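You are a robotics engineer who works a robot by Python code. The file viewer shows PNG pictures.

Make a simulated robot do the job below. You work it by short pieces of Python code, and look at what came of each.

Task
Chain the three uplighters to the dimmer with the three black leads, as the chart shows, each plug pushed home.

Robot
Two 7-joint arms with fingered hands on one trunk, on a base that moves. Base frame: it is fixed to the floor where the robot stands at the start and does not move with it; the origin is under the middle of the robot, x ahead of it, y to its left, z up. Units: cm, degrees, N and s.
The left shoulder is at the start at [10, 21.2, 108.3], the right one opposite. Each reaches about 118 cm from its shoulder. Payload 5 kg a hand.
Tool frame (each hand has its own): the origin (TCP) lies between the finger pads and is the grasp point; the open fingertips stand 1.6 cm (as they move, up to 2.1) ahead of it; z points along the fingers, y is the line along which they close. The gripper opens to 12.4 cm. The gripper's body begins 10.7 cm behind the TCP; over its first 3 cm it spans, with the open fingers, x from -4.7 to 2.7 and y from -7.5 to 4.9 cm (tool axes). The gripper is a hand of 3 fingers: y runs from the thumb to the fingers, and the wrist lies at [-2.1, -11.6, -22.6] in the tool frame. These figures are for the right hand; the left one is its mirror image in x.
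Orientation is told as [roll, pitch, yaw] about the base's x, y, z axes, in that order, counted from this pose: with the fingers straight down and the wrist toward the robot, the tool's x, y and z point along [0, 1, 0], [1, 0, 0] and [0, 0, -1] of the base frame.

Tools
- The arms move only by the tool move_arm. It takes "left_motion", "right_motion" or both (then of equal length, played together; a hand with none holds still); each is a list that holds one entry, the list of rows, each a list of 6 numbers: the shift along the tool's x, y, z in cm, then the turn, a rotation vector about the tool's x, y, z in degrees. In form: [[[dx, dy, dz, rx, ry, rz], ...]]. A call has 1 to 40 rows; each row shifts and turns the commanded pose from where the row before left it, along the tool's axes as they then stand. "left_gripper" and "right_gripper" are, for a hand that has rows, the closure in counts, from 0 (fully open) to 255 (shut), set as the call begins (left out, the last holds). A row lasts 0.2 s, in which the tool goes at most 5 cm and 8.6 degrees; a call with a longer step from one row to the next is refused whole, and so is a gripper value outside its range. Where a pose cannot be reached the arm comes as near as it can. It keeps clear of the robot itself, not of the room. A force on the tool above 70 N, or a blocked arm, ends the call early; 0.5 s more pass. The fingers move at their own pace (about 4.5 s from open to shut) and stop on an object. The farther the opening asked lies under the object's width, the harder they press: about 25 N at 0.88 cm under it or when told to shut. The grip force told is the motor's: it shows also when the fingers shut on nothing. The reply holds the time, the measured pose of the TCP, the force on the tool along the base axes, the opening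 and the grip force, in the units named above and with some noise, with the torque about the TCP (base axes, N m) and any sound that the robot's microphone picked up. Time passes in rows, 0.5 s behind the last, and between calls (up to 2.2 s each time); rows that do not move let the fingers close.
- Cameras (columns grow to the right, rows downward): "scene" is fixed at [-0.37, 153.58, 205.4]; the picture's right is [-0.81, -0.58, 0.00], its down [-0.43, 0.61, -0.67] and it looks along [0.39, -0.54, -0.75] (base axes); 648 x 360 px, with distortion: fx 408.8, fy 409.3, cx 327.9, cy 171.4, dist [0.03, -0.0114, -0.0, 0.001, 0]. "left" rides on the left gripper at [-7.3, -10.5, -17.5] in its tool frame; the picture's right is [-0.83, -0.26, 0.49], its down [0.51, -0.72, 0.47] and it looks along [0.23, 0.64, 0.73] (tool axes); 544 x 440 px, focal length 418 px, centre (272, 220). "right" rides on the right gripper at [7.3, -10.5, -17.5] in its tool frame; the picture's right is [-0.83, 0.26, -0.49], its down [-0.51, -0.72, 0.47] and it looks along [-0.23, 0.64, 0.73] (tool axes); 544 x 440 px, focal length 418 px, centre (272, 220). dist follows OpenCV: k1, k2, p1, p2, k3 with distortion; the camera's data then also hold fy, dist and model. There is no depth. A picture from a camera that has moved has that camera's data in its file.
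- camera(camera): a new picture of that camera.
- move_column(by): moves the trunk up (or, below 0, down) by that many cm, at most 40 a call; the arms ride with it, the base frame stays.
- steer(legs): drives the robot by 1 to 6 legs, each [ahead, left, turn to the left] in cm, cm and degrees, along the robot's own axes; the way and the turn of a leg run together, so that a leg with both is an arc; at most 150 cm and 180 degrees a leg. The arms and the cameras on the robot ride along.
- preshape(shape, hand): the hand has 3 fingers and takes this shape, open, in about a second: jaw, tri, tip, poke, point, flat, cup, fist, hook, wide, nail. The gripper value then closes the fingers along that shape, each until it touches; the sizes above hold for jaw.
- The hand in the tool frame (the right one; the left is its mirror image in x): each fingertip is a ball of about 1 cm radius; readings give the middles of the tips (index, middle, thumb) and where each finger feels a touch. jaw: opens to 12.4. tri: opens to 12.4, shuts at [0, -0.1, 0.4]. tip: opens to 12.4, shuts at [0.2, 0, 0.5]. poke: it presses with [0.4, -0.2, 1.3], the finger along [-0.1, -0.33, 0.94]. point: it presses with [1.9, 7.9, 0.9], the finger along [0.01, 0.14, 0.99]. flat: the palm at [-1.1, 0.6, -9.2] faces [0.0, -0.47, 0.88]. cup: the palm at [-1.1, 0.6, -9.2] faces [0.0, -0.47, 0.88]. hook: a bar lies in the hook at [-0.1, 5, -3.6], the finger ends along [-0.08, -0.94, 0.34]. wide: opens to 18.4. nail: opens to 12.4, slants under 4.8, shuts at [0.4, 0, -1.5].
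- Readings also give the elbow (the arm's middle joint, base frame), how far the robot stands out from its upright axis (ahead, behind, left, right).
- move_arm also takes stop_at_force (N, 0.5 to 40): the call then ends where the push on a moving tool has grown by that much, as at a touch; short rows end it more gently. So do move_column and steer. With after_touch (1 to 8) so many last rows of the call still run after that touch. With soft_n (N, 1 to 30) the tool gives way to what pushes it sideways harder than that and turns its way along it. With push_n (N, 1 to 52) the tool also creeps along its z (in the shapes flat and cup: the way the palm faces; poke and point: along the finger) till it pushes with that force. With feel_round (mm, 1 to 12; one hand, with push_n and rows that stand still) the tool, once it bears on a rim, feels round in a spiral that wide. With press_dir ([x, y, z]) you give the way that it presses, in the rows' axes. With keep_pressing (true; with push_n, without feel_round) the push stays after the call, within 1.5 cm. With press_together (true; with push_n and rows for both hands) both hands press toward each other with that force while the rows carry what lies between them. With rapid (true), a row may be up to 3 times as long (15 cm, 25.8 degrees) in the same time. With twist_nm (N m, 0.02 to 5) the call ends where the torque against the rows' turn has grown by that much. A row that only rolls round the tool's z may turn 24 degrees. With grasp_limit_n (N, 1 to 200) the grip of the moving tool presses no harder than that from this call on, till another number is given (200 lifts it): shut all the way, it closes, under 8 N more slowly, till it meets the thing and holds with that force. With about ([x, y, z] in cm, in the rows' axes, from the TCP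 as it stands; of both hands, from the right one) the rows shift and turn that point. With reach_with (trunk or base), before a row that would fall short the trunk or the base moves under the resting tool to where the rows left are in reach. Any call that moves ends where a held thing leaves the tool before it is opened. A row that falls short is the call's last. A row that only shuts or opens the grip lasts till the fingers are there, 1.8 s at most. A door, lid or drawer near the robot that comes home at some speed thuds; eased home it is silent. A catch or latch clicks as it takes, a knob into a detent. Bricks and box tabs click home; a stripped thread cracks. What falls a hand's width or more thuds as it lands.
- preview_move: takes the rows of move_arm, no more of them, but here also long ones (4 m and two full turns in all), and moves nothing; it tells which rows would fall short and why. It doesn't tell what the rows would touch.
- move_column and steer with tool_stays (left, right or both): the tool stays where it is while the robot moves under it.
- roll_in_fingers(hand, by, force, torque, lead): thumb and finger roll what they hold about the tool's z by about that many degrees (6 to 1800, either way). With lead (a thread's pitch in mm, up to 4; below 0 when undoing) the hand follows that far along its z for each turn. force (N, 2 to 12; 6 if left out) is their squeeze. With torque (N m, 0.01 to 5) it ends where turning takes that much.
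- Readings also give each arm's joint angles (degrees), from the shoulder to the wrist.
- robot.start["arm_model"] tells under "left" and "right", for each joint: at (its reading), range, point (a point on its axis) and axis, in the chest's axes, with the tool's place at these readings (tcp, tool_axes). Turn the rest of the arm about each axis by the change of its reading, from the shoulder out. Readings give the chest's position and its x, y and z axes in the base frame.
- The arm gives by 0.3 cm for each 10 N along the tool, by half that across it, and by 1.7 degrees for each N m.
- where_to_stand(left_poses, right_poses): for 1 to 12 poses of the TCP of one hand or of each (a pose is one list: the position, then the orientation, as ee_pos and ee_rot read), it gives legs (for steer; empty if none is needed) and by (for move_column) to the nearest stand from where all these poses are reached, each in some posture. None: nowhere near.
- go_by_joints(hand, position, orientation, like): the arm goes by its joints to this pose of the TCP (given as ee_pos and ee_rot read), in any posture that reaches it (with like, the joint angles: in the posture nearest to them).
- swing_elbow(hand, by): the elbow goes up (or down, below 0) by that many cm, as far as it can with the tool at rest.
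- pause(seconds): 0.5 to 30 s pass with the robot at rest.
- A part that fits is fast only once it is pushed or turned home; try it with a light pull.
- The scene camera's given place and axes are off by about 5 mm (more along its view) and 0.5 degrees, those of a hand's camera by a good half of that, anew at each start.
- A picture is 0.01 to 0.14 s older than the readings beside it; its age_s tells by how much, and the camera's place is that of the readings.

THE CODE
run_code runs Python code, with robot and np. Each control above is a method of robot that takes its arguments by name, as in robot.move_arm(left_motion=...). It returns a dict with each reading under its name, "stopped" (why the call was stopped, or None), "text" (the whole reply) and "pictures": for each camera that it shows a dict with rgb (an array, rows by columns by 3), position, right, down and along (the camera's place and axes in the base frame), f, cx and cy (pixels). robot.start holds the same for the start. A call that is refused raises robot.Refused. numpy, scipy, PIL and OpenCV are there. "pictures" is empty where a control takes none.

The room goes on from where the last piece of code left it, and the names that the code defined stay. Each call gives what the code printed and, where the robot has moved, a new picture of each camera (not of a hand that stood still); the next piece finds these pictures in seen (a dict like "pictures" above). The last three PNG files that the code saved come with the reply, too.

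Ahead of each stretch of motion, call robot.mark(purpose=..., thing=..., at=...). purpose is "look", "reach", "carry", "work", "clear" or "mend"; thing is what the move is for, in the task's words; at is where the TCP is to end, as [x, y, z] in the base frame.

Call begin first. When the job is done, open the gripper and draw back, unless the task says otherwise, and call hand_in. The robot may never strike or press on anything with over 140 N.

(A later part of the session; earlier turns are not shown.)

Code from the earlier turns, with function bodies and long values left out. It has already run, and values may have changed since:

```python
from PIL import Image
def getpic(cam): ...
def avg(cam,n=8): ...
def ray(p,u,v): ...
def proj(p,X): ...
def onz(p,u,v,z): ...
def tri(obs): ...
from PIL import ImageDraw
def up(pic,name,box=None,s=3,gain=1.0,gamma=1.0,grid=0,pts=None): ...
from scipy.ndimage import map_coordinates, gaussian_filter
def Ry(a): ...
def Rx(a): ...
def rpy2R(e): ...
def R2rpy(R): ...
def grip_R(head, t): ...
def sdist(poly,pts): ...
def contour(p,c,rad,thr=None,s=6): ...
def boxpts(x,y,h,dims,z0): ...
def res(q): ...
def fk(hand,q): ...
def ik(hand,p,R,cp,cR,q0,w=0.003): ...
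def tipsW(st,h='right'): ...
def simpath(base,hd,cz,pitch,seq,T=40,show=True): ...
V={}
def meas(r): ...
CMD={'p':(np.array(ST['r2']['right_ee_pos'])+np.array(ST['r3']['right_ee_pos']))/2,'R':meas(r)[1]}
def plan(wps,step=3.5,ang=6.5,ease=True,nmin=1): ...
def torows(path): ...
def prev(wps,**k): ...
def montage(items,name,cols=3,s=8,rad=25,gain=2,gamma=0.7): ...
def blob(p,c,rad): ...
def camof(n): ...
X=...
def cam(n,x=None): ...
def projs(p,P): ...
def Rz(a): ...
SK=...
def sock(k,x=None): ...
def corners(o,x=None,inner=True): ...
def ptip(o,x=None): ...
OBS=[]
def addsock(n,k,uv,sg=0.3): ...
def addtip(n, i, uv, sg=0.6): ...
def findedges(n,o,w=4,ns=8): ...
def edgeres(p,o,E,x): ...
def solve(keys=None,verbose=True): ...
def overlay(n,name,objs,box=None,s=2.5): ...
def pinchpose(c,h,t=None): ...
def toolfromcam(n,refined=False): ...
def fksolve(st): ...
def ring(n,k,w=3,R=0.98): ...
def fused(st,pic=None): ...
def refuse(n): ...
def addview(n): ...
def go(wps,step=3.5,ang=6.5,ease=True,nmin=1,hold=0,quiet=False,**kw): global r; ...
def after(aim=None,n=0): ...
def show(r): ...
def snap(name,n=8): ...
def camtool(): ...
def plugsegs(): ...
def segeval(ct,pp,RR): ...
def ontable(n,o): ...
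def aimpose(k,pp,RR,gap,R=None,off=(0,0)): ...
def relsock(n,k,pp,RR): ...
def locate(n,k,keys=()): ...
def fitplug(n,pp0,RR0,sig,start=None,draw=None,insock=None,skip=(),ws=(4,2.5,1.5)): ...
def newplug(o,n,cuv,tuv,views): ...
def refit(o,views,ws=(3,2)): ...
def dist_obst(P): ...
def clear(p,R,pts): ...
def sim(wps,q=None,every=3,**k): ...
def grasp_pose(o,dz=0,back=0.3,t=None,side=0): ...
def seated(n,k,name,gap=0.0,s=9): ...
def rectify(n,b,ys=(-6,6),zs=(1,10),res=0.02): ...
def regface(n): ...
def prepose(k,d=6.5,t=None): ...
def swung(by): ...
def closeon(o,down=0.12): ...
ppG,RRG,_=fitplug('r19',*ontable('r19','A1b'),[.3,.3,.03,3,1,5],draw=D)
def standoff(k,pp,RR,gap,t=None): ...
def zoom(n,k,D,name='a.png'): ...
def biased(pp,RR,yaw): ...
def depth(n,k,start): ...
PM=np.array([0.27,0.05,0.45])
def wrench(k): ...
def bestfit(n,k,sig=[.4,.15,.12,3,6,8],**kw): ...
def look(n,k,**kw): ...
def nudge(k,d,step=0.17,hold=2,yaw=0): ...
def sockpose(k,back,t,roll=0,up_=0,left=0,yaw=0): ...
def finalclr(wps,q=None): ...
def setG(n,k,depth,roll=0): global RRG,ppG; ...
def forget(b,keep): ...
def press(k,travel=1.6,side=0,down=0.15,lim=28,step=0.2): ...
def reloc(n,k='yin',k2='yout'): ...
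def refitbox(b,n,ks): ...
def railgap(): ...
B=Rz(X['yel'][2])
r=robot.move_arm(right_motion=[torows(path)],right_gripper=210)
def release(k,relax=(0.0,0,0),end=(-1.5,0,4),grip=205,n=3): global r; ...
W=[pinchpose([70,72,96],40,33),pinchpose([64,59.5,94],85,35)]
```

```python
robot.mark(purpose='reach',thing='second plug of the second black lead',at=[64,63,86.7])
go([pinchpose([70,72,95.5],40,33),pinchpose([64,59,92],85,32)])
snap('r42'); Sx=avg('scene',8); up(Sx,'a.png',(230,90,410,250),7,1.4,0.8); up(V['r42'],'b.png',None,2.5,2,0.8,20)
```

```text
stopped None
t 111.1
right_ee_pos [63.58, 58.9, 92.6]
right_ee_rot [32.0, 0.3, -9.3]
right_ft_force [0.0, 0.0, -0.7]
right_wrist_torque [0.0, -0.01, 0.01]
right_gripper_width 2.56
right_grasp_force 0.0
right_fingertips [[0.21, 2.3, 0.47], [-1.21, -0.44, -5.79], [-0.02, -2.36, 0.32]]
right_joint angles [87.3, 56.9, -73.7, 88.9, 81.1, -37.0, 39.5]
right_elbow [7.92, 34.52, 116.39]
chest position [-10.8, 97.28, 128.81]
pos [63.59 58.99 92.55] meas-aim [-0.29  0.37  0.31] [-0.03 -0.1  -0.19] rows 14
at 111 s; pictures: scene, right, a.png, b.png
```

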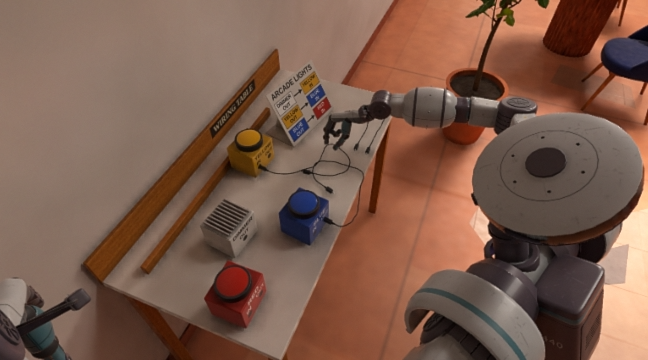

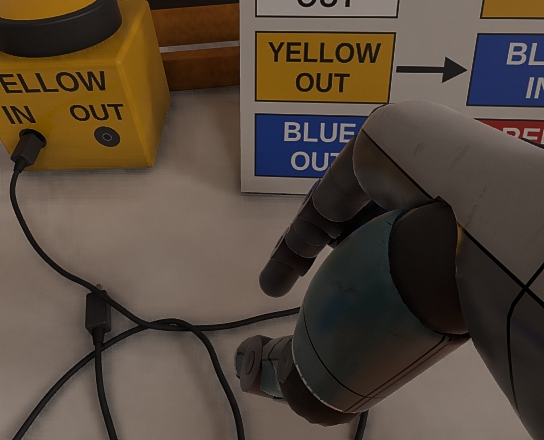

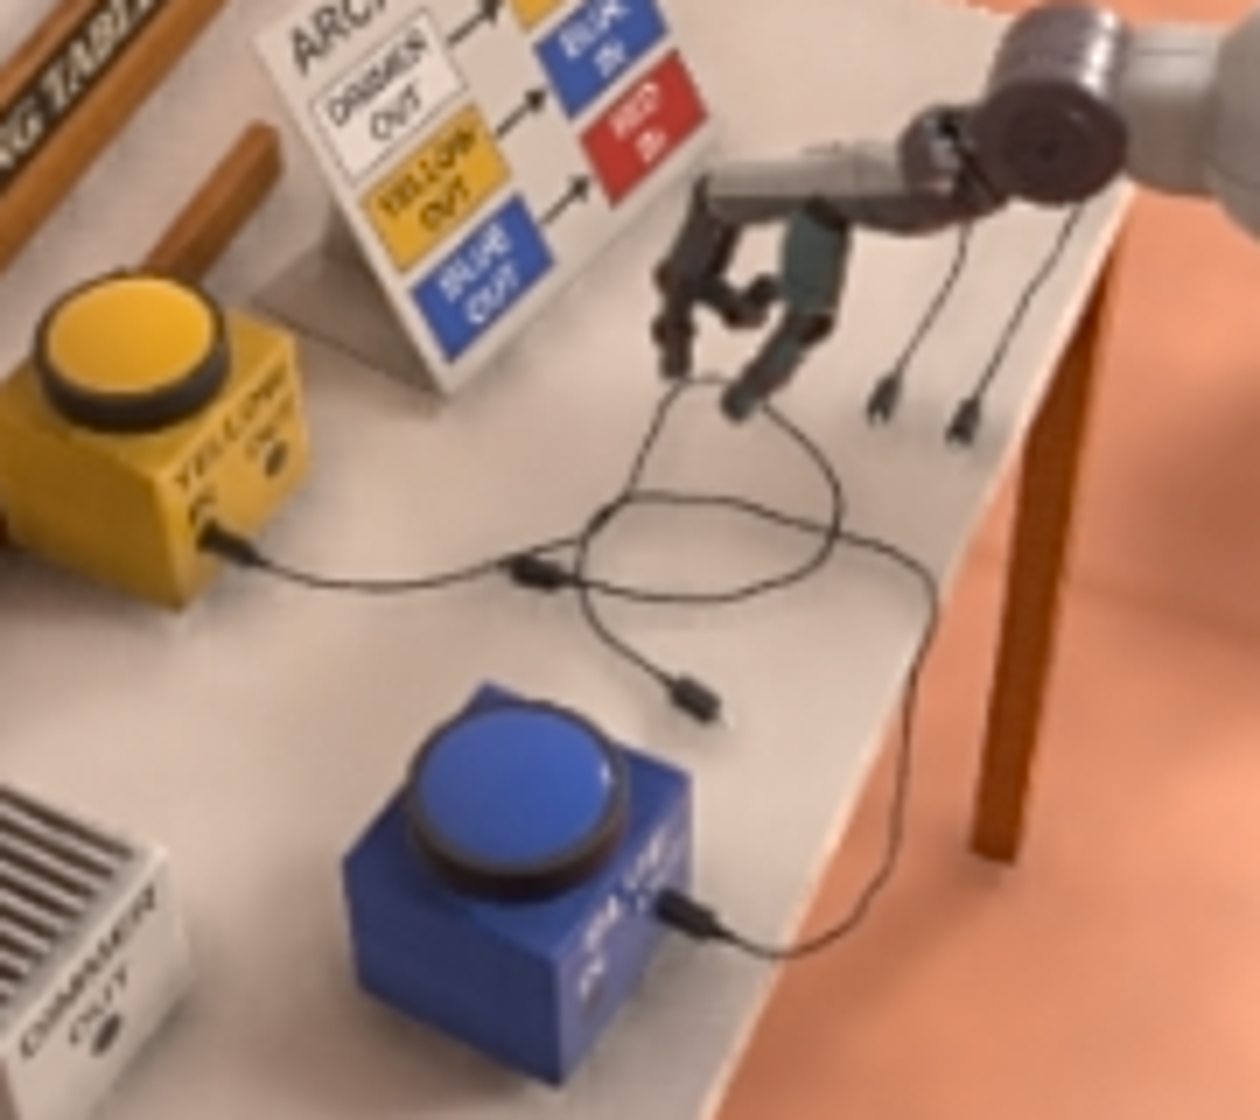

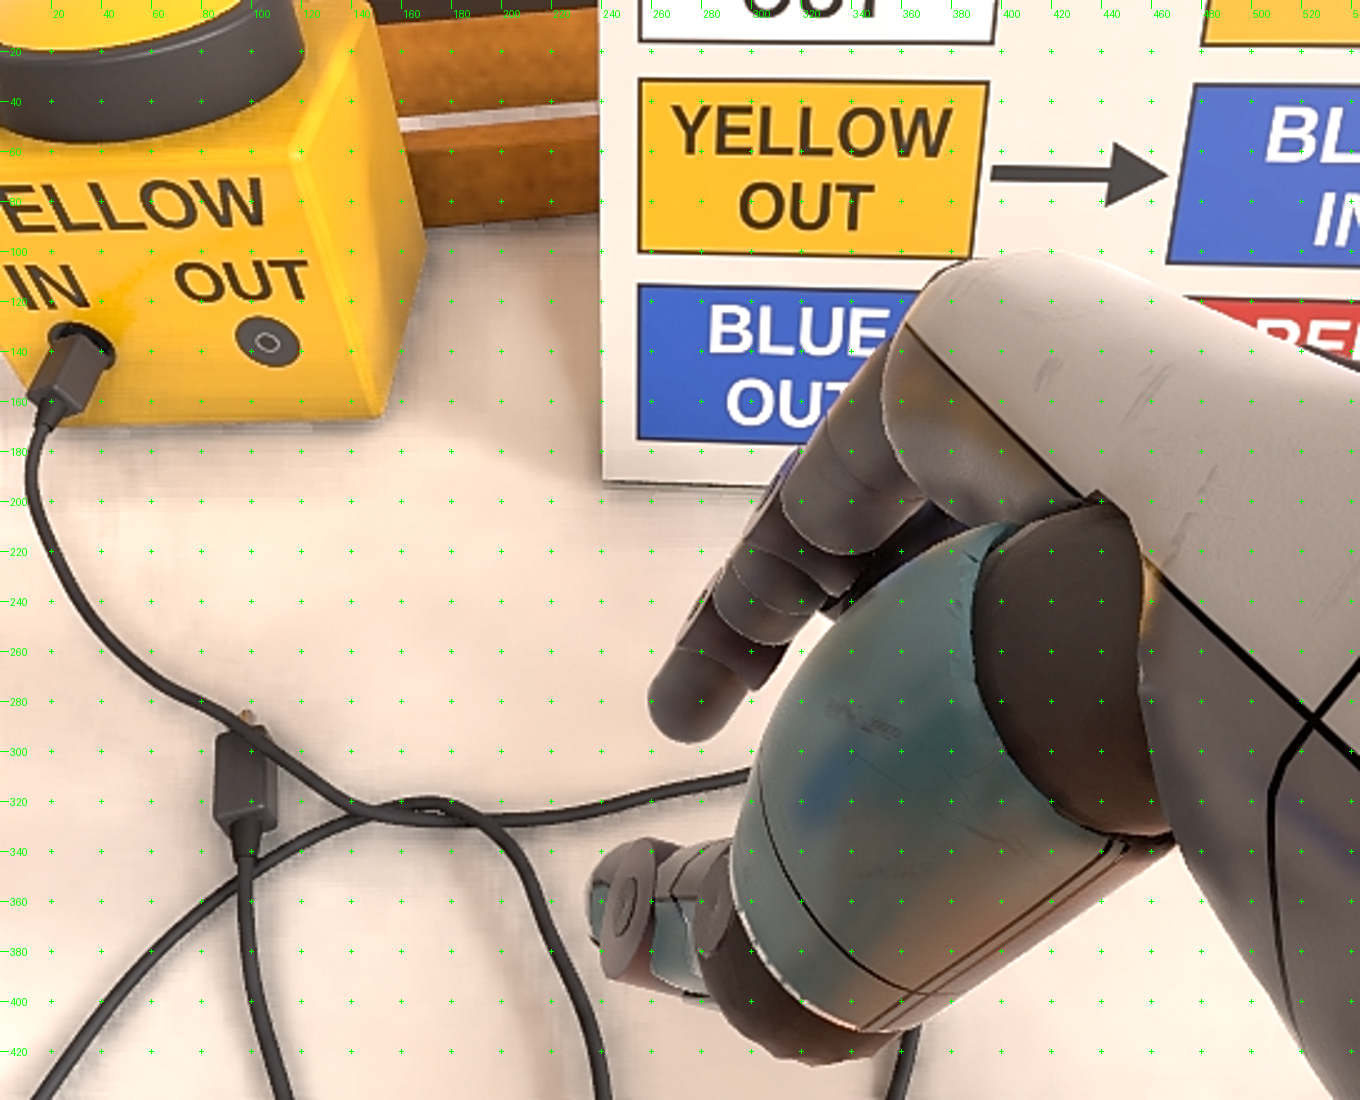

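```python
addsock('r42','yout',ring('r42','yout',4,1.1),.25); findedges('r42','yel',3,12); solve(['vr42']); print(X['vr42']); CMD['p'],CMD['R']=toolfromcam('r42',True)
newplug('A2c','r42',(97.5,312),(97.7,285),['r42'])
V['S2']=Sx
def topview(n,c,half,z,name,px=900,gain=2.0):
    g=np.linspace(half,-half,px); xx,yy=np.meshgrid(g,g,indexing='ij'); P=np.c_[xx.ravel(),yy.ravel(),0*xx.ravel()]@Rz(c[2]).T+[c[0],c[1],z]
    uv=projs(cam(n),P); im=np.stack([map_coordinates(V[n]['rgb'][:,:,k],[uv[:,1],uv[:,0]],order=1).reshape(px,px) for k in range(3)],2)
    im=Image.fromarray((np.clip(im/255*gain,0,1)**.8*255).astype('uint8')); d=ImageDraw.Draw(im); st=1 if half<10 else 5
    for a in range(-int(half),int(half)+1,st):
        q=(half-a)/(2*half)*px; d.text((2,q),str(a),fill=(0,160,0)); d.text((q,2),str(a),fill=(0,160,0))
        for b in range(-int(half),int(half)+1,st):
            w=(half-b)/(2*half)*px; d.ellipse([q-1,w-1,q+1,w+1],fill=(0,200,0))
    im.save(name)
topview('r42',X['A2c'],6,85.2,'a.png'); topview('r42',X['A2c'],6,86.4,'b.png'); topview('S2',X['A2c'],6,86.4,'c.png',gain=1.4)
```

```text
r42 yout shift [0.27 0.24] radius 1.099 inl 49
[-0.02 -0.01  0.01 -0.   -0.03 -0.05]
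A2c [66.42 71.6  20.05] inl 22 28
at 111 s; pictures: a.png, b.png, c.png
```

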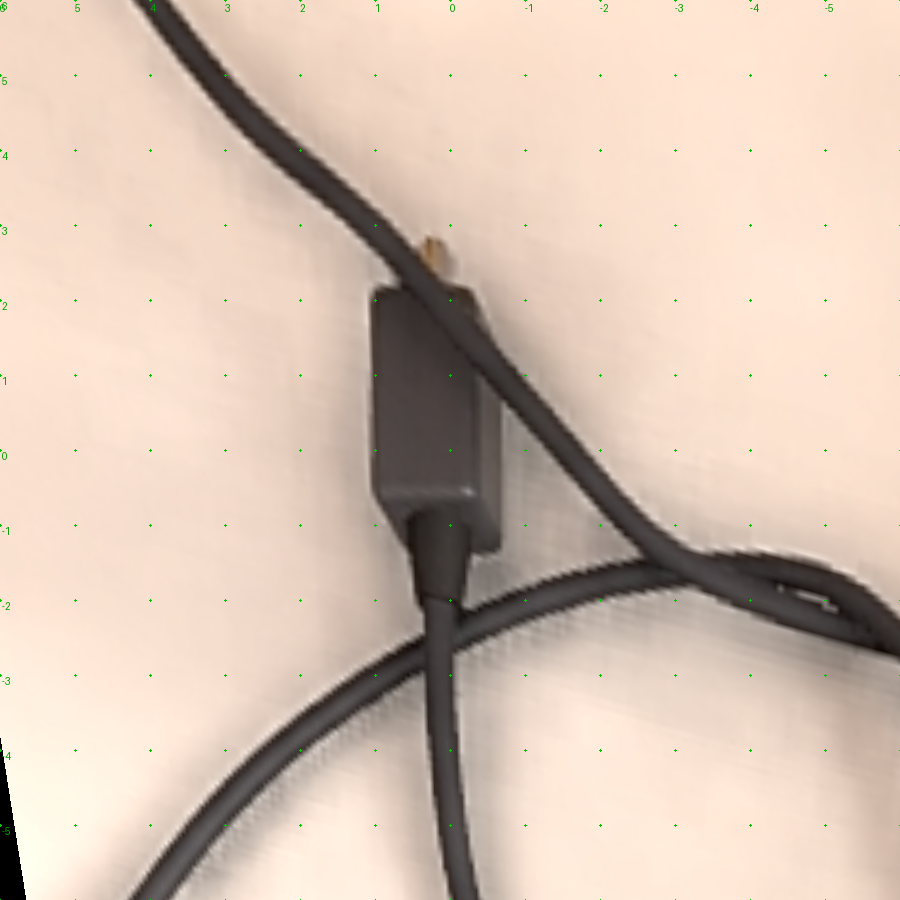

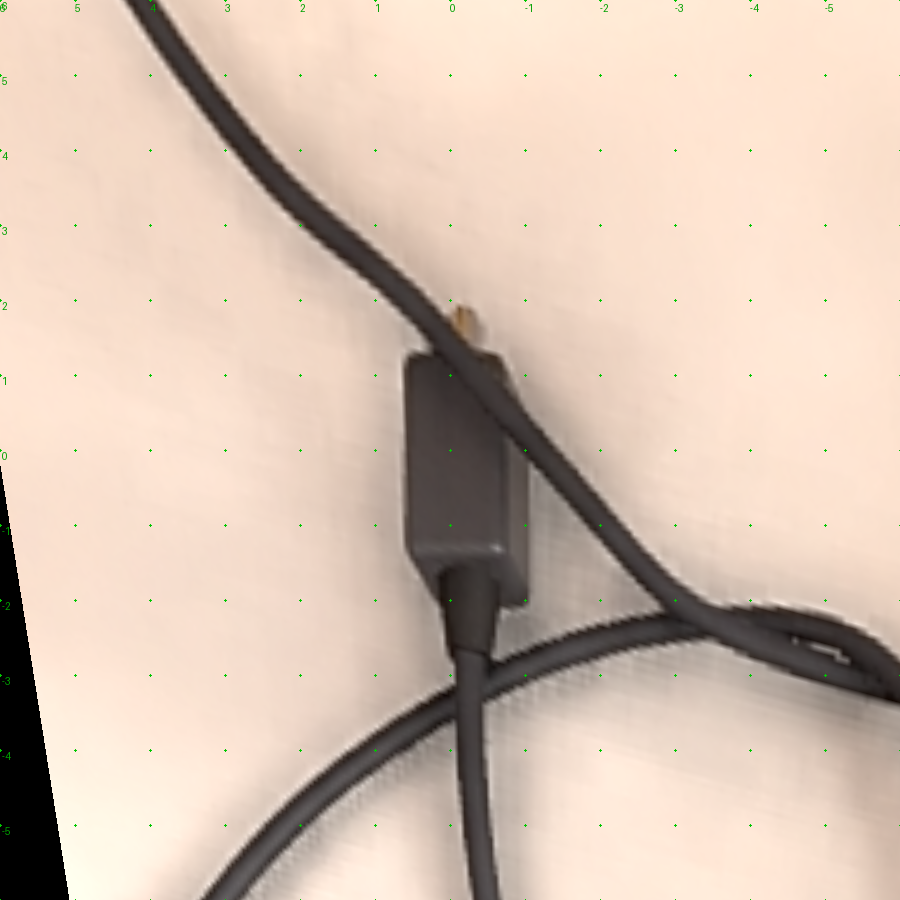

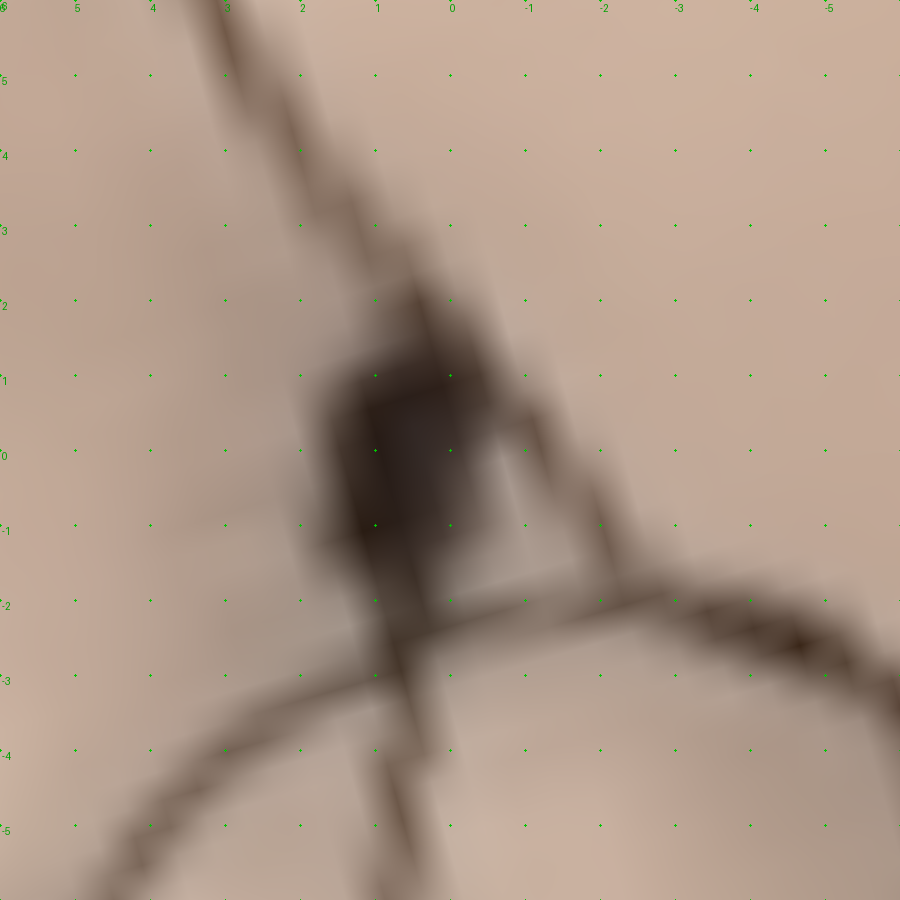

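```python
T=30
W=[grasp_pose('A2c',4,back=3.4,side=0.2),grasp_pose('A2c',1.0,back=2.8,side=0.5)]
q=sim(W,step=2)
robot.mark(purpose='reach',thing='second plug of the second black lead',at=[float(a) for a in grasp_pose('A2c')[0]])
go(W,step=2,right_gripper=209)
def fixview(n,ks=(),bs=(),plugs=()):
    snap(n)
    for k in ks: addsock(n,k,ring(n,k,4,1.1),.3)
    for b in bs: findedges(n,b,3,12)
    solve(['v'+n]); print('view',X['v'+n]); CMD['p'],CMD['R']=toolfromcam(n,True)
    for o in plugs: refit(o,[n])
def relplug(o):
    q=(CMD['p']+np.array(r['right_fingertips'])@CMD['R'].T-[*X[o][:2],X['zt'][0]])@Rz(X[o][2]); print('index',q[0],'thumb',q[2])
fixview('r43',['yout'],['yel'],['A2c']); relplug('A2c'); overlay('r43','a.png',['A2c'],(130,240,370,440),5)
```

```text
0 [64. 60. 93.] [ 87.  57. -74.  91.  76. -37.  46.] e0.0 elb [  8.  34. 116.] clr 13.0 hand table | fing 10.6 4 chart
3 [63. 64. 92.] [ 83.  55. -70. 101.  45. -48.  84.] e0.0 elb [  8.  35. 114.] clr 12.9 hand table | fing 11.8 3 chart
6 [63. 67. 92.] [ 80.  49. -68. 106.  28. -68. 109.] e0.0 elb [ 11.  38. 110.] clr 12.6 hand table | fing 13.1 3 chart
9 [63. 70. 91.] [ 79.  41. -68. 106.  19. -87. 125.] e0.0 elb [ 15.  43. 107.] clr 10.1 fore0.0 blu | fing 11.3 7 blu
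12 [63. 71. 88.] [ 78.  36. -69. 102.  16. -94. 132.] e0.0 elb [ 17.  46. 105.] clr 5.3 fore0.0 blu | fing 9.7 7 blu
13 [63. 71. 88.] [ 77.  36. -69. 102.  15. -94. 132.] e0.0 elb [ 17.  46. 105.] clr 4.7 fore0.0 blu | fing 9.6 7 blu
stopped None
t 114.2
right_ee_pos [63.41, 70.78, 87.3]
right_ee_rot [29.7, 0.3, -74.0]
right_ft_force [-0.2, -0.6, -0.5]
right_wrist_torque [0.0, -0.02, 0.02]
right_gripper_width 2.45
right_grasp_force 0.0
right_fingertips [[0.22, 2.11, 0.47], [-1.21, -0.44, -5.79], [-0.03, -2.24, 0.29]]
right_joint angles [79.1, 36.2, -71.9, 101.5, 16.9, -92.9, 133.9]
right_elbow [17.94, 45.59, 106.11]
chest position [-10.8, 97.29, 128.86]
pos [63.31 70.78 87.3 ] meas-aim [ 0.06 -0.21 -0.25] [-0.03  0.3   0.02] rows 14
r43 yout shift [-0.25 -0.06] radius 1.018 inl 48
view [ 0.01  0.    0.   -0.    0.01 -0.  ]
A2c [66.5  71.61 20.24] inl 21 30
index [-3.02 -1.81  1.98] thumb [-3.    2.55  2.03]
at 114 s; pictures: scene, right, a.png
```

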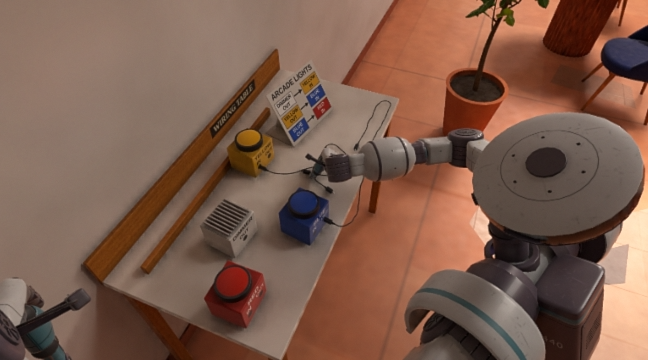

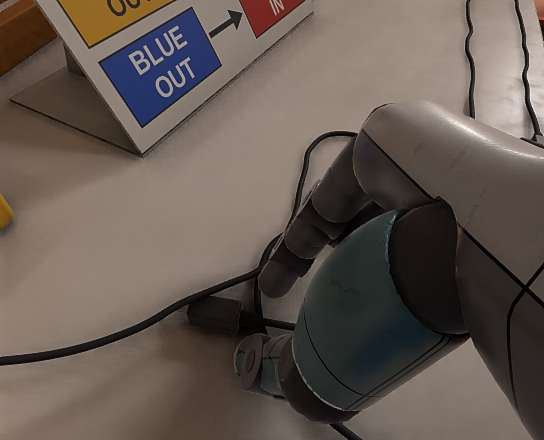

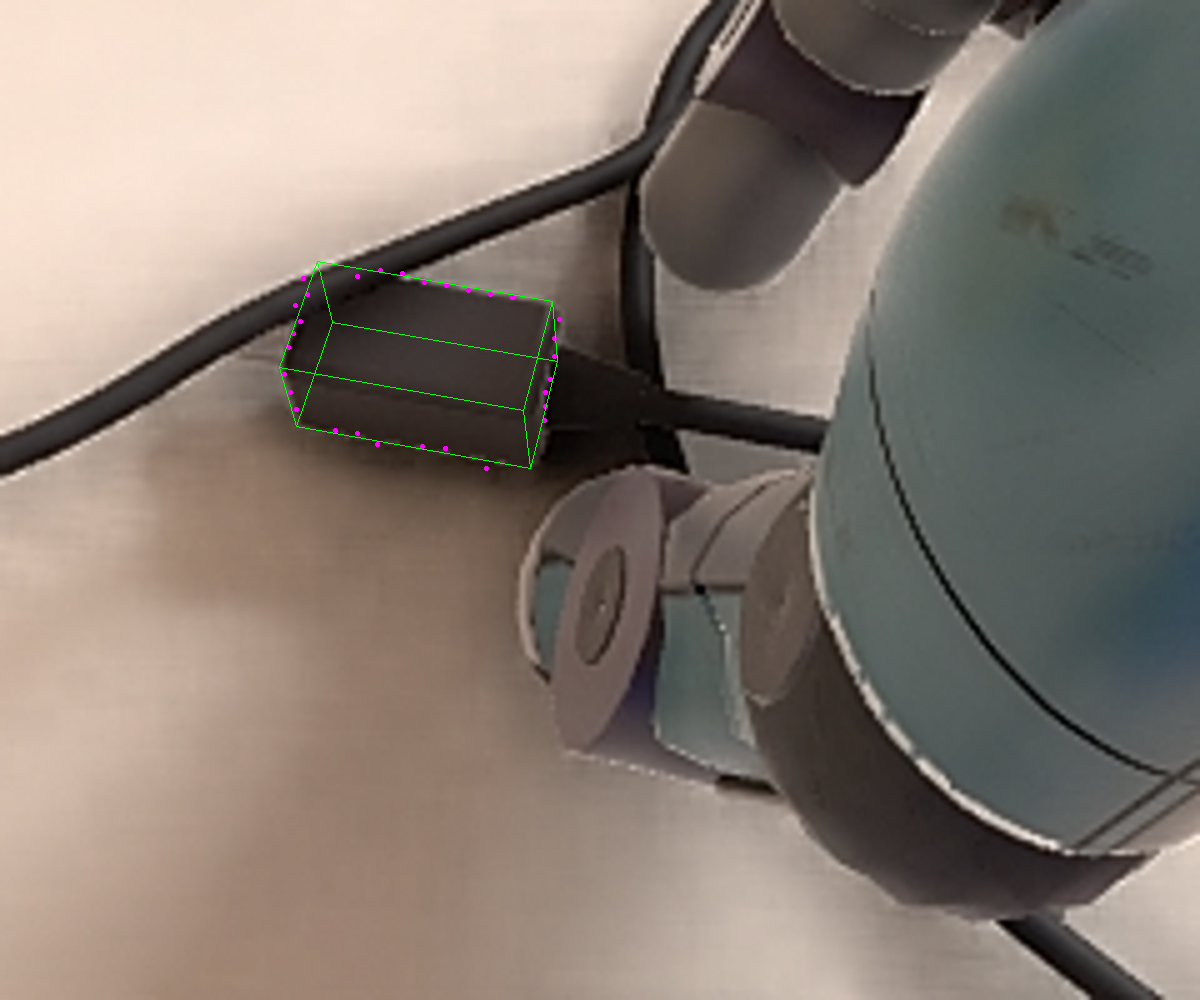

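```python
OBS[:]=[o for o in OBS if o[0]!='r43']
go([grasp_pose('A2c',0.36,back=2.1,side=0.42),grasp_pose('A2c',0.25,back=0.9,side=0.42),grasp_pose('A2c',0.15,back=0.45,side=0.35),grasp_pose('A2c',-0.15,back=0.45,side=0.3)],step=0.22,ease=False,stop_at_force=3)
fixview('r44'); relplug('A2c'); overlay('r44','a.png',['A2c'],(130,200,370,400),5)
```

```text
stopped None
t 117.5
right_ee_pos [65.77, 71.71, 86.74]
right_ee_rot [29.7, 0.3, -74.0]
right_ft_force [0.0, -0.3, 1.1]
right_wrist_torque [0.02, 0.02, -0.01]
right_gripper_width 2.45
right_grasp_force 0.1
right_fingertips [[0.22, 2.11, 0.47], [-1.21, -0.44, -5.79], [-0.03, -2.24, 0.29]]
right_touch [None, None, [-0.81, -2.41, 1.5]]
right_joint angles [79.9, 33.4, -72.2, 96.9, 16.7, -91.2, 133.2]
right_elbow [19.27, 47.37, 106.03]
chest position [-10.73, 97.18, 128.83]
pos [65.81 71.64 86.68] meas-aim [0.2  0.02 0.28] [-0.    0.26 -0.17] rows 14
view [0. 0. 0. 0. 0. 0.]
index [-0.37 -1.87  1.36] thumb [-0.35  2.49  1.42]
at 117 s; pictures: scene, right, a.png
```

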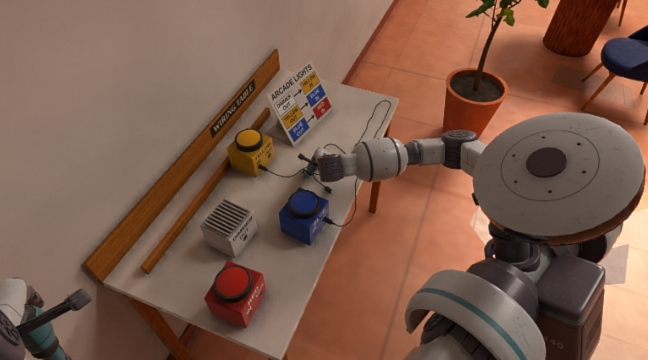

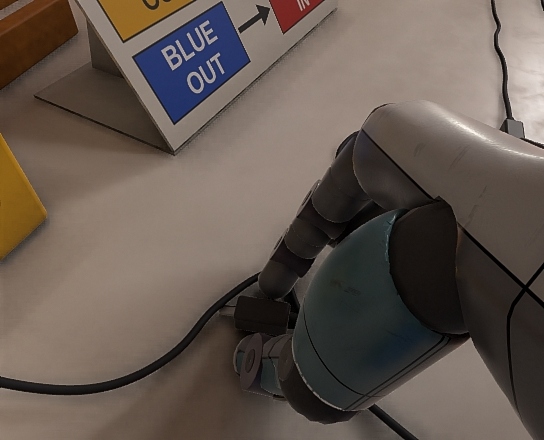

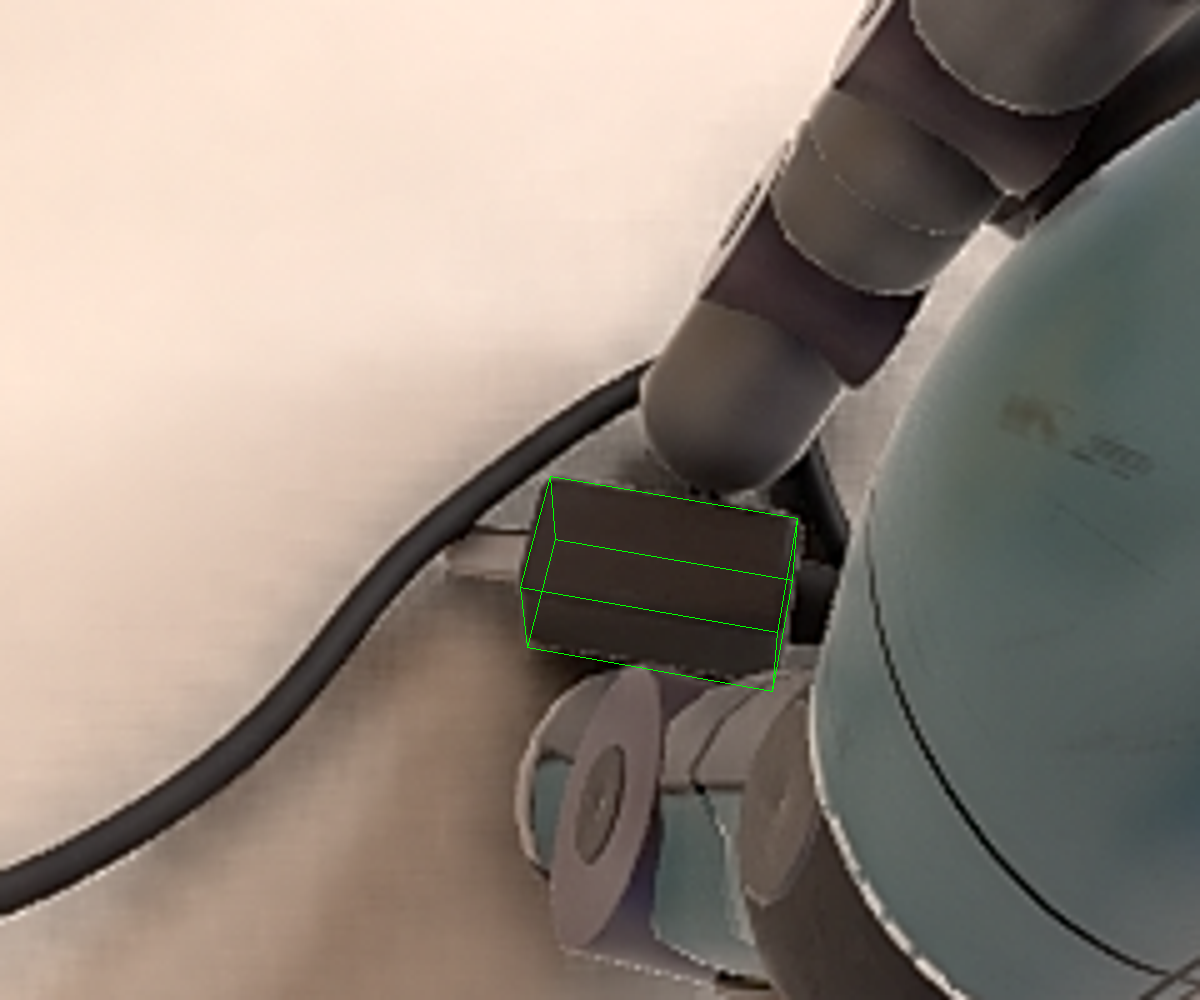

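```python
refit('A2c',['r44'],(2,1.5))
def closeon(o,down=0.05,back=0.35):
    p,R=grasp_pose(o,0,back=back); p[2]=CMD['p'][2]-down
    go([(p,R)],nmin=3,ease=False,hold=3,right_gripper=255)
closeon('A2c')
def gripfit(n,o):
    global ppG,RRG
    D=[]; ppG,RRG,_=fitplug(n,*ontable(n,o),[.3,.3,.03,3,1,5],start=[-.05,-.1,0,0,0,3],draw=D)
    up(V[n],'a.png',(180,260,320,380),8,3,0.7,10,D[0][2])
fixview('r45'); gripfit('r45','A2c')
c=CMD['p']
W=[(c+[-0.5,-0.1,1.5],CMD['R']),pinchpose([65.5,74,92],19),pinchpose([65,82,98],16),pinchpose([63.5,93,100],12),pinchpose([59.5,104,99.5],8),pinchpose([57.5,107.8,94.5],6),standoff('dout',ppG,RRG@Rz(-3),3.0)]
q=sim(W,step=1.5,every=2)
print(finalclr([sockpose('dout',4.2,30,0,up_=.3)],q))
```

```text
A2c [66.48 71.62 17.49] inl 18 26
stopped None
t 119.1
right_ee_pos [65.77, 71.5, 86.67]
right_ee_rot [30.5, 0.3, -76.6]
right_ft_force [0.8, 0.9, 3.2]
right_mean force [-0.19, 1.01, 3.44]
right_wrist_torque [0.08, 0.04, -0.03]
right_gripper_width 0.84
right_grasp_force 24.7
right_fingertips [[0.46, 1.2, 0.44], [-1.16, -0.43, -6.41], [0.0, -1.62, 0.35]]
right_touch [[0.21, 0.64, 0.48], None, [0.13, -0.93, 0.52]]
right_joint angles [79.4, 32.9, -71.9, 96.7, 15.7, -92.8, 135.2]
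right_elbow [19.14, 47.86, 105.55]
chest position [-10.72, 97.2, 128.83]
pos [65.7  71.48 86.58] meas-aim [-0.07  0.06 -0.05] [ 0.11 -0.44  0.06] rows 6
view [0. 0. 0. 0. 0. 0.]
r45 d [ 0.1   0.08  0.02 -0.55 -0.23  3.21] sd [0.01 0.02 0.03 2.59 0.79 0.56] rms 0.60 22 tip(tool) [ 2.23 -0.34  2.34]
0 [65. 71. 87.] [ 80.  33. -72.  97.  16. -93. 135.] e0.0 elb [ 19.  48. 106.] clr 3.0 fore0.0 blu | fing 9.5 7 blu
2 [65. 72. 89.] [ 81.  34. -71.  99.  17. -95. 134.] e0.0 elb [ 20.  47. 107.] clr 4.7 fore0.0 blu | fing 9.1 7 blu
4 [65. 74. 92.] [ 82.  32. -71. 101.  18. -98. 133.] e0.0 elb [ 21.  48. 107.] clr 5.9 hand blu | fing 7.4 7 blu
6 [65. 76. 94.] [  84.   30.  -70.  101.   19. -101.  134.] e0.0 elb [ 22.  49. 108.] clr 6.3 hand blu | fing 5.9 7 blu
8 [65. 78. 96.] [  85.   28.  -70.  101.   19. -105.  134.] e0.0 elb [ 23.  51. 108.] clr 6.6 hand blu | fing 5.0 7 blu
10 [65. 80. 98.] [  86.   25.  -70.  101.   20. -108.  135.] e0.0 elb [ 25.  53. 109.] clr 6.2 hand blu | fing 5.0 7 blu
12 [65. 83. 99.] [  87.   22.  -70.  100.   20. -111.  136.] e0.0 elb [ 26.  55. 109.] clr 6.1 hand blu | fing 4.5 7 blu
14 [64. 86. 99.] [  87.   19.  -70.   99.   19. -114.  138.] e0.0 elb [ 27.  57. 109.] clr 6.1 hand blu | fing 4.1 7 blu
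16 [ 64.  89. 100.] [  91.   17.  -75.   98.   24. -115.  144.] e0.0 elb [ 29.  59. 111.] clr 6.6 hand blu | fing 4.2 7 blu
18 [ 63.  92. 100.] [  96.   15.  -81.   97.   30. -115.  151.] e0.0 elb [ 31.  60. 115.] clr 6.9 hand blu | fing 3.3 5 blu
20 [ 63.  94. 100.] [ 100.   12.  -86.   95.   35. -115.  156.] e0.0 elb [ 33.  63. 117.] clr 6.9 hand blu | fing 2.4 5 blu
22 [ 62.  97. 100.] [ 103.    9.  -89.   94.   40. -115.  161.] e0.0 elb [ 34.  65. 120.] clr 7.1 hand blu | fing 2.0 5 blu
24 [ 61. 100. 100.] [ 106.    5.  -93.   93.   45. -115.  166.] e0.0 elb [ 35.  68. 121.] clr 7.8 hand blu | fing 2.3 5 blu
26 [ 60. 103. 100.] [ 107.    2.  -95.   91.   48. -115.  170.] e0.0 elb [ 35.  70. 123.] clr 8.9 hand blu | fing 3.3 5 blu
28 [ 59. 105.  99.] [ 108.   -0.  -96.   90.   50. -115.  172.] e0.5 elb [ 35.  73. 123.] clr 10.0 hand blu | fing 4.2 2 dim
30 [ 58. 107.  97.] [ 105.   -3.  -96.   88.   48. -115.  172.] e1.3 elb [ 35.  74. 121.] clr 8.4 hand red | fing 4.7 2 dim
32 [ 57. 108.  94.] [ 102.   -4.  -96.   86.   45. -115.  172.] e1.6 elb [ 35.  75. 118.] clr 6.2 hand red | fing 4.7 3 blu
34 [ 57. 108.  91.] [  98.   -4.  -96.   84.   41. -115.  172.] e1.1 elb [ 34.  76. 115.] clr 4.3 hand red | fing 4.3 3 blu
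36 [ 58. 108.  90.] [  96.   -4.  -96.   83.   39. -115.  172.] e0.6 elb [ 34.  76. 114.] clr 3.0 hand red | fing 4.3 3 blu
q [  96.   -5.  -95.   81.   39. -114.  171.] e0.0 elb [ 34.  77. 114.] wr [ 46. 119. 108.] min -4.2 hand blu low 2.8
at 119 s; pictures: scene, right, a.png
```

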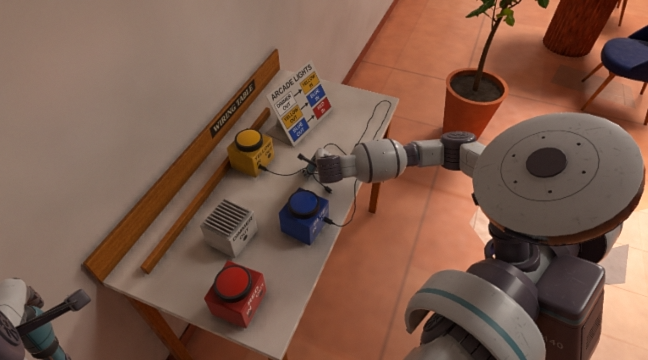

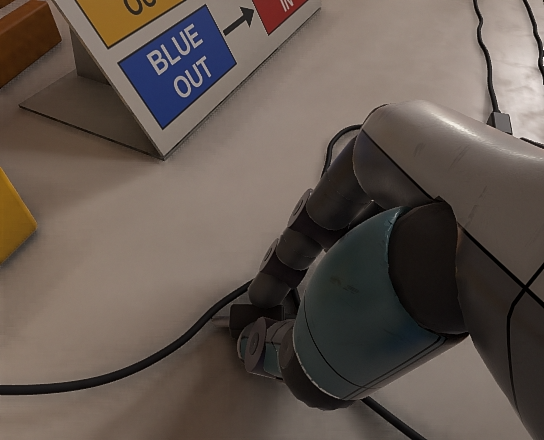

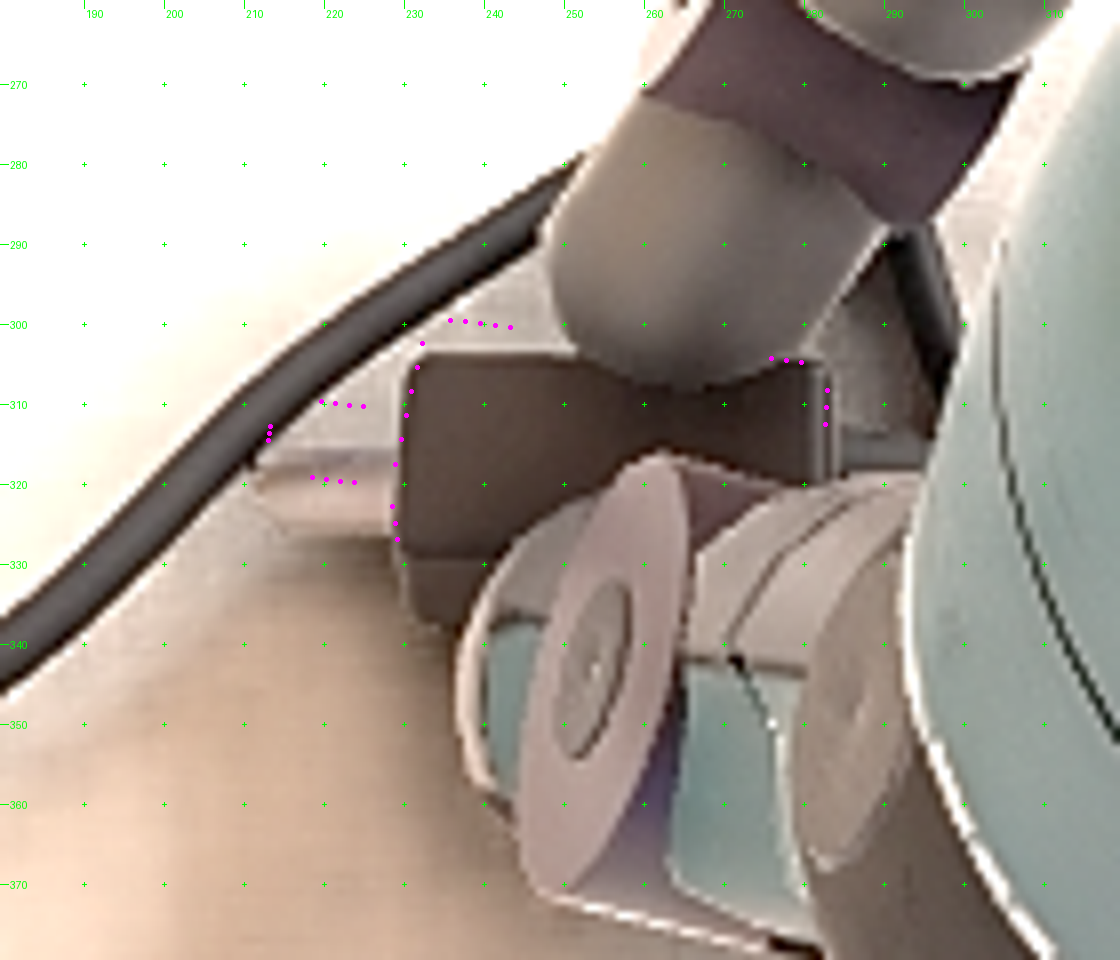

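```python
def coarse(n,pp0,RR0,dxs=np.arange(-.4,.41,.08),dys=np.arange(-.5,.51,.1),yws=range(-12,16,3)):
    ct=camtool(); img=gaussian_filter((V[n]['rgb']**0.7).mean(2),0.8); piv=np.array([-0.3,0,0.45]); best=[]
    for dx in dxs:
        for dy in dys:
            for yw in yws:
                RR=RR0@Rz(yw); E=segeval(ct,pp0+RR0@(piv+[dx,dy,0])-RR@piv,RR)[:20]
                g=map_coordinates(img,[E[:,1]+1.5*E[:,3],E[:,0]+1.5*E[:,2]],order=1)-map_coordinates(img,[E[:,1]-1.5*E[:,3],E[:,0]-1.5*E[:,2]],order=1)
                best.append((np.minimum(g,6).sum(),dx,dy,yw))
    _,dx,dy,yw=max(best); return [dx,dy,0,0,0,yw]
def gripfit(n,o):
    global ppG,RRG
    D=[]; a,b=ontable(n,o); ppG,RRG,_=fitplug(n,a,b,[.3,.3,.03,3,1,8],start=coarse(n,a,b),draw=D,ws=(2.5,1.5))
    up(V[n],'a.png',(180,260,320,380),6,3,0.7,10,D[0][2])
gripfit('r45','A2c')
def rolled(c,h,ro,t=None):
    R=Rz(h)@Rx(ro)@pinchpose([0,0,0],0,t)[1]; return np.array(c,float)-R@PM,R
def standoff(k,pp,RR,gap,ro=0,t=None): return aimpose(k,pp,RR,gap,R=sockpose(k,0,t or T,ro)[1])
for ro in(15,22):
    W=[(c+[-0.7,-0.1,1.5],CMD['R']),rolled([65.5,75,92],22,3),rolled([67,84,98],25,8),rolled([67,95,100.5],22,14),rolled([64,105,100.7],14,ro),rolled([59.3,108,99.5],7,ro),rolled([58.5,108,94],4,ro),standoff('dout',ppG,RRG@Rz(-4),2.0,ro)]
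    q=sim(W,step=1.5,every=3)
    print(ik('right',*sockpose('dout',4.2,33,ro-10,up_=.3,yaw=4),np.array(r['chest position']),np.array(r['chest axes']).T,q)[:2])
prev(W,step=1.6)
```

```text
r45 d [ 0.11  0.15 -0.    0.36 -0.52  9.75] sd [0.01 0.02 0.03 2.4  0.77 0.55] rms 0.53 24 tip(tool) [ 2.18 -0.71  2.32]
0 [65. 71. 87.] [ 80.  33. -72.  98.  16. -93. 135.] e0.0 elb [ 19.  47. 106.] clr 3.0 fore0.0 blu | fing 9.5 7 blu
3 [65. 73. 90.] [ 81.  34. -70. 100.  19. -95. 133.] e0.0 elb [ 20.  47. 107.] clr 5.8 fore0.0 blu | fing 8.3 7 blu
6 [65. 76. 93.] [ 83.  32. -69. 101.  23. -96. 131.] e0.0 elb [ 21.  48. 108.] clr 6.9 hand blu | fing 5.7 7 blu
9 [66. 80. 96.] [ 85.  29. -68. 100.  25. -98. 130.] e0.0 elb [ 23.  50. 109.] clr 7.2 hand blu | fing 5.2 7 blu
12 [67. 83. 98.] [ 86.  25. -67.  99.  27. -99. 130.] e0.0 elb [ 25.  53. 109.] clr 7.4 hand blu | fing 6.1 7 blu
15 [67. 88. 99.] [  87.   21.  -66.   98.   28. -102.  132.] e0.0 elb [ 27.  56. 109.] clr 7.3 hand blu | fing 6.1 7 blu
18 [ 67.  92. 100.] [  88.   16.  -65.   95.   29. -105.  135.] e0.0 elb [ 29.  59. 109.] clr 7.8 hand blu | fing 6.6 5 blu
21 [ 66.  96. 101.] [  88.   12.  -65.   93.   29. -107.  138.] e0.0 elb [ 30.  63. 109.] clr 8.2 hand blu | fing 4.5 2 dim
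24 [ 65. 101. 101.] [  88.    7.  -66.   90.   28. -110.  143.] e0.0 elb [ 31.  67. 109.] clr 8.8 hand blu | fing 2.4 0 dim
27 [ 64. 105. 101.] [  88.    2.  -67.   89.   26. -114.  147.] e0.0 elb [ 31.  71. 109.] clr 9.0 fore0.8 blu | fing 2.0 1 dim
30 [ 60. 108. 100.] [  95.    1.  -77.   91.   38. -115.  164.] e0.0 elb [ 33.  71. 113.] clr 10.8 hand blu | fing 3.1 1 dim
33 [ 58. 108.  98.] [  95.    1.  -82.   91.   41. -115.  172.] e0.0 elb [ 33.  72. 114.] clr 9.4 hand blu | fing 3.9 2 dim
36 [ 58. 108.  93.] [  90.    0.  -81.   89.   36. -115.  172.] e0.0 elb [ 32.  73. 110.] clr 6.7 fore0.8 blu | fing 3.4 3 blu
39 [ 59. 108.  90.] [  87.   -1.  -81.   85.   34. -114.  172.] e0.0 elb [ 31.  74. 108.] clr 4.7 fore0.8 blu | fing 2.1 4 blu
(array([  90.29,   -1.34,  -88.58,   86.3 ,   28.57, -112.61,  166.87]), np.float64(0.00016145831202188883))
0 [65. 71. 87.] [ 80.  33. -72.  98.  16. -93. 135.] e0.0 elb [ 19.  47. 106.] clr 3.0 fore0.0 blu | fing 9.5 7 blu
3 [65. 73. 90.] [ 81.  34. -70. 100.  19. -95. 133.] e0.0 elb [ 20.  47. 107.] clr 5.8 fore0.0 blu | fing 8.3 7 blu
6 [65. 76. 93.] [ 83.  32. -69. 101.  23. -96. 131.] e0.0 elb [ 21.  48. 108.] clr 6.9 hand blu | fing 5.7 7 blu
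9 [66. 80. 96.] [ 85.  29. -68. 100.  25. -98. 130.] e0.0 elb [ 23.  50. 109.] clr 7.2 hand blu | fing 5.2 7 blu
12 [67. 83. 98.] [ 86.  25. -67.  99.  27. -99. 130.] e0.0 elb [ 25.  53. 109.] clr 7.4 hand blu | fing 6.1 7 blu
15 [67. 88. 99.] [  87.   21.  -66.   98.   28. -102.  132.] e0.0 elb [ 27.  56. 109.] clr 7.3 hand blu | fing 6.1 7 blu
18 [ 67.  92. 100.] [  88.   16.  -65.   95.   29. -105.  135.] e0.0 elb [ 29.  59. 109.] clr 7.8 hand blu | fing 6.6 5 blu
21 [ 66.  96. 101.] [  88.   12.  -65.   93.   30. -106.  138.] e0.0 elb [ 30.  63. 109.] clr 8.2 hand blu | fing 4.5 2 dim
24 [ 65. 101. 101.] [  87.    7.  -64.   91.   30. -109.  143.] e0.0 elb [ 31.  67. 108.] clr 8.6 hand blu | fing 2.4 0 dim
27 [ 64. 105. 101.] [  86.    3.  -63.   91.   29. -111.  148.] e0.0 elb [ 31.  70. 107.] clr 9.0 fore0.8 blu | fing 1.8 1 dim
30 [ 60. 108. 100.] [  88.    2.  -68.   93.   33. -115.  160.] e0.0 elb [ 31.  71. 108.] clr 9.4 fore0.8 blu | fing 3.1 1 dim
33 [ 58. 108.  98.] [  88.    2.  -72.   94.   35. -115.  168.] e0.0 elb [ 31.  71. 108.] clr 8.3 hand blu | fing 3.9 2 dim
36 [ 58. 108.  93.] [  85.    2.  -74.   91.   33. -113.  170.] e0.0 elb [ 30.  71. 106.] clr 5.9 fore0.8 blu | fing 2.5 4 blu
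39 [ 59. 108.  90.] [  84.    1.  -75.   88.   33. -111.  171.] e0.0 elb [ 30.  72. 105.] clr 4.2 fore0.6 blu | fing 1.1 4 blu
(array([  86.68,    0.98,  -82.86,   88.82,   27.26, -110.1 ,  165.84]), np.float64(0.0001639812137955788))
37 every row is in reach
right fingertips at the last pose, as now bent (base frame): [[59.2, 106.6, 88.9], [54.6, 106.6, 94.6], [58.8, 109.3, 89.9]]
at 119 s; pictures: scene, a.png
```

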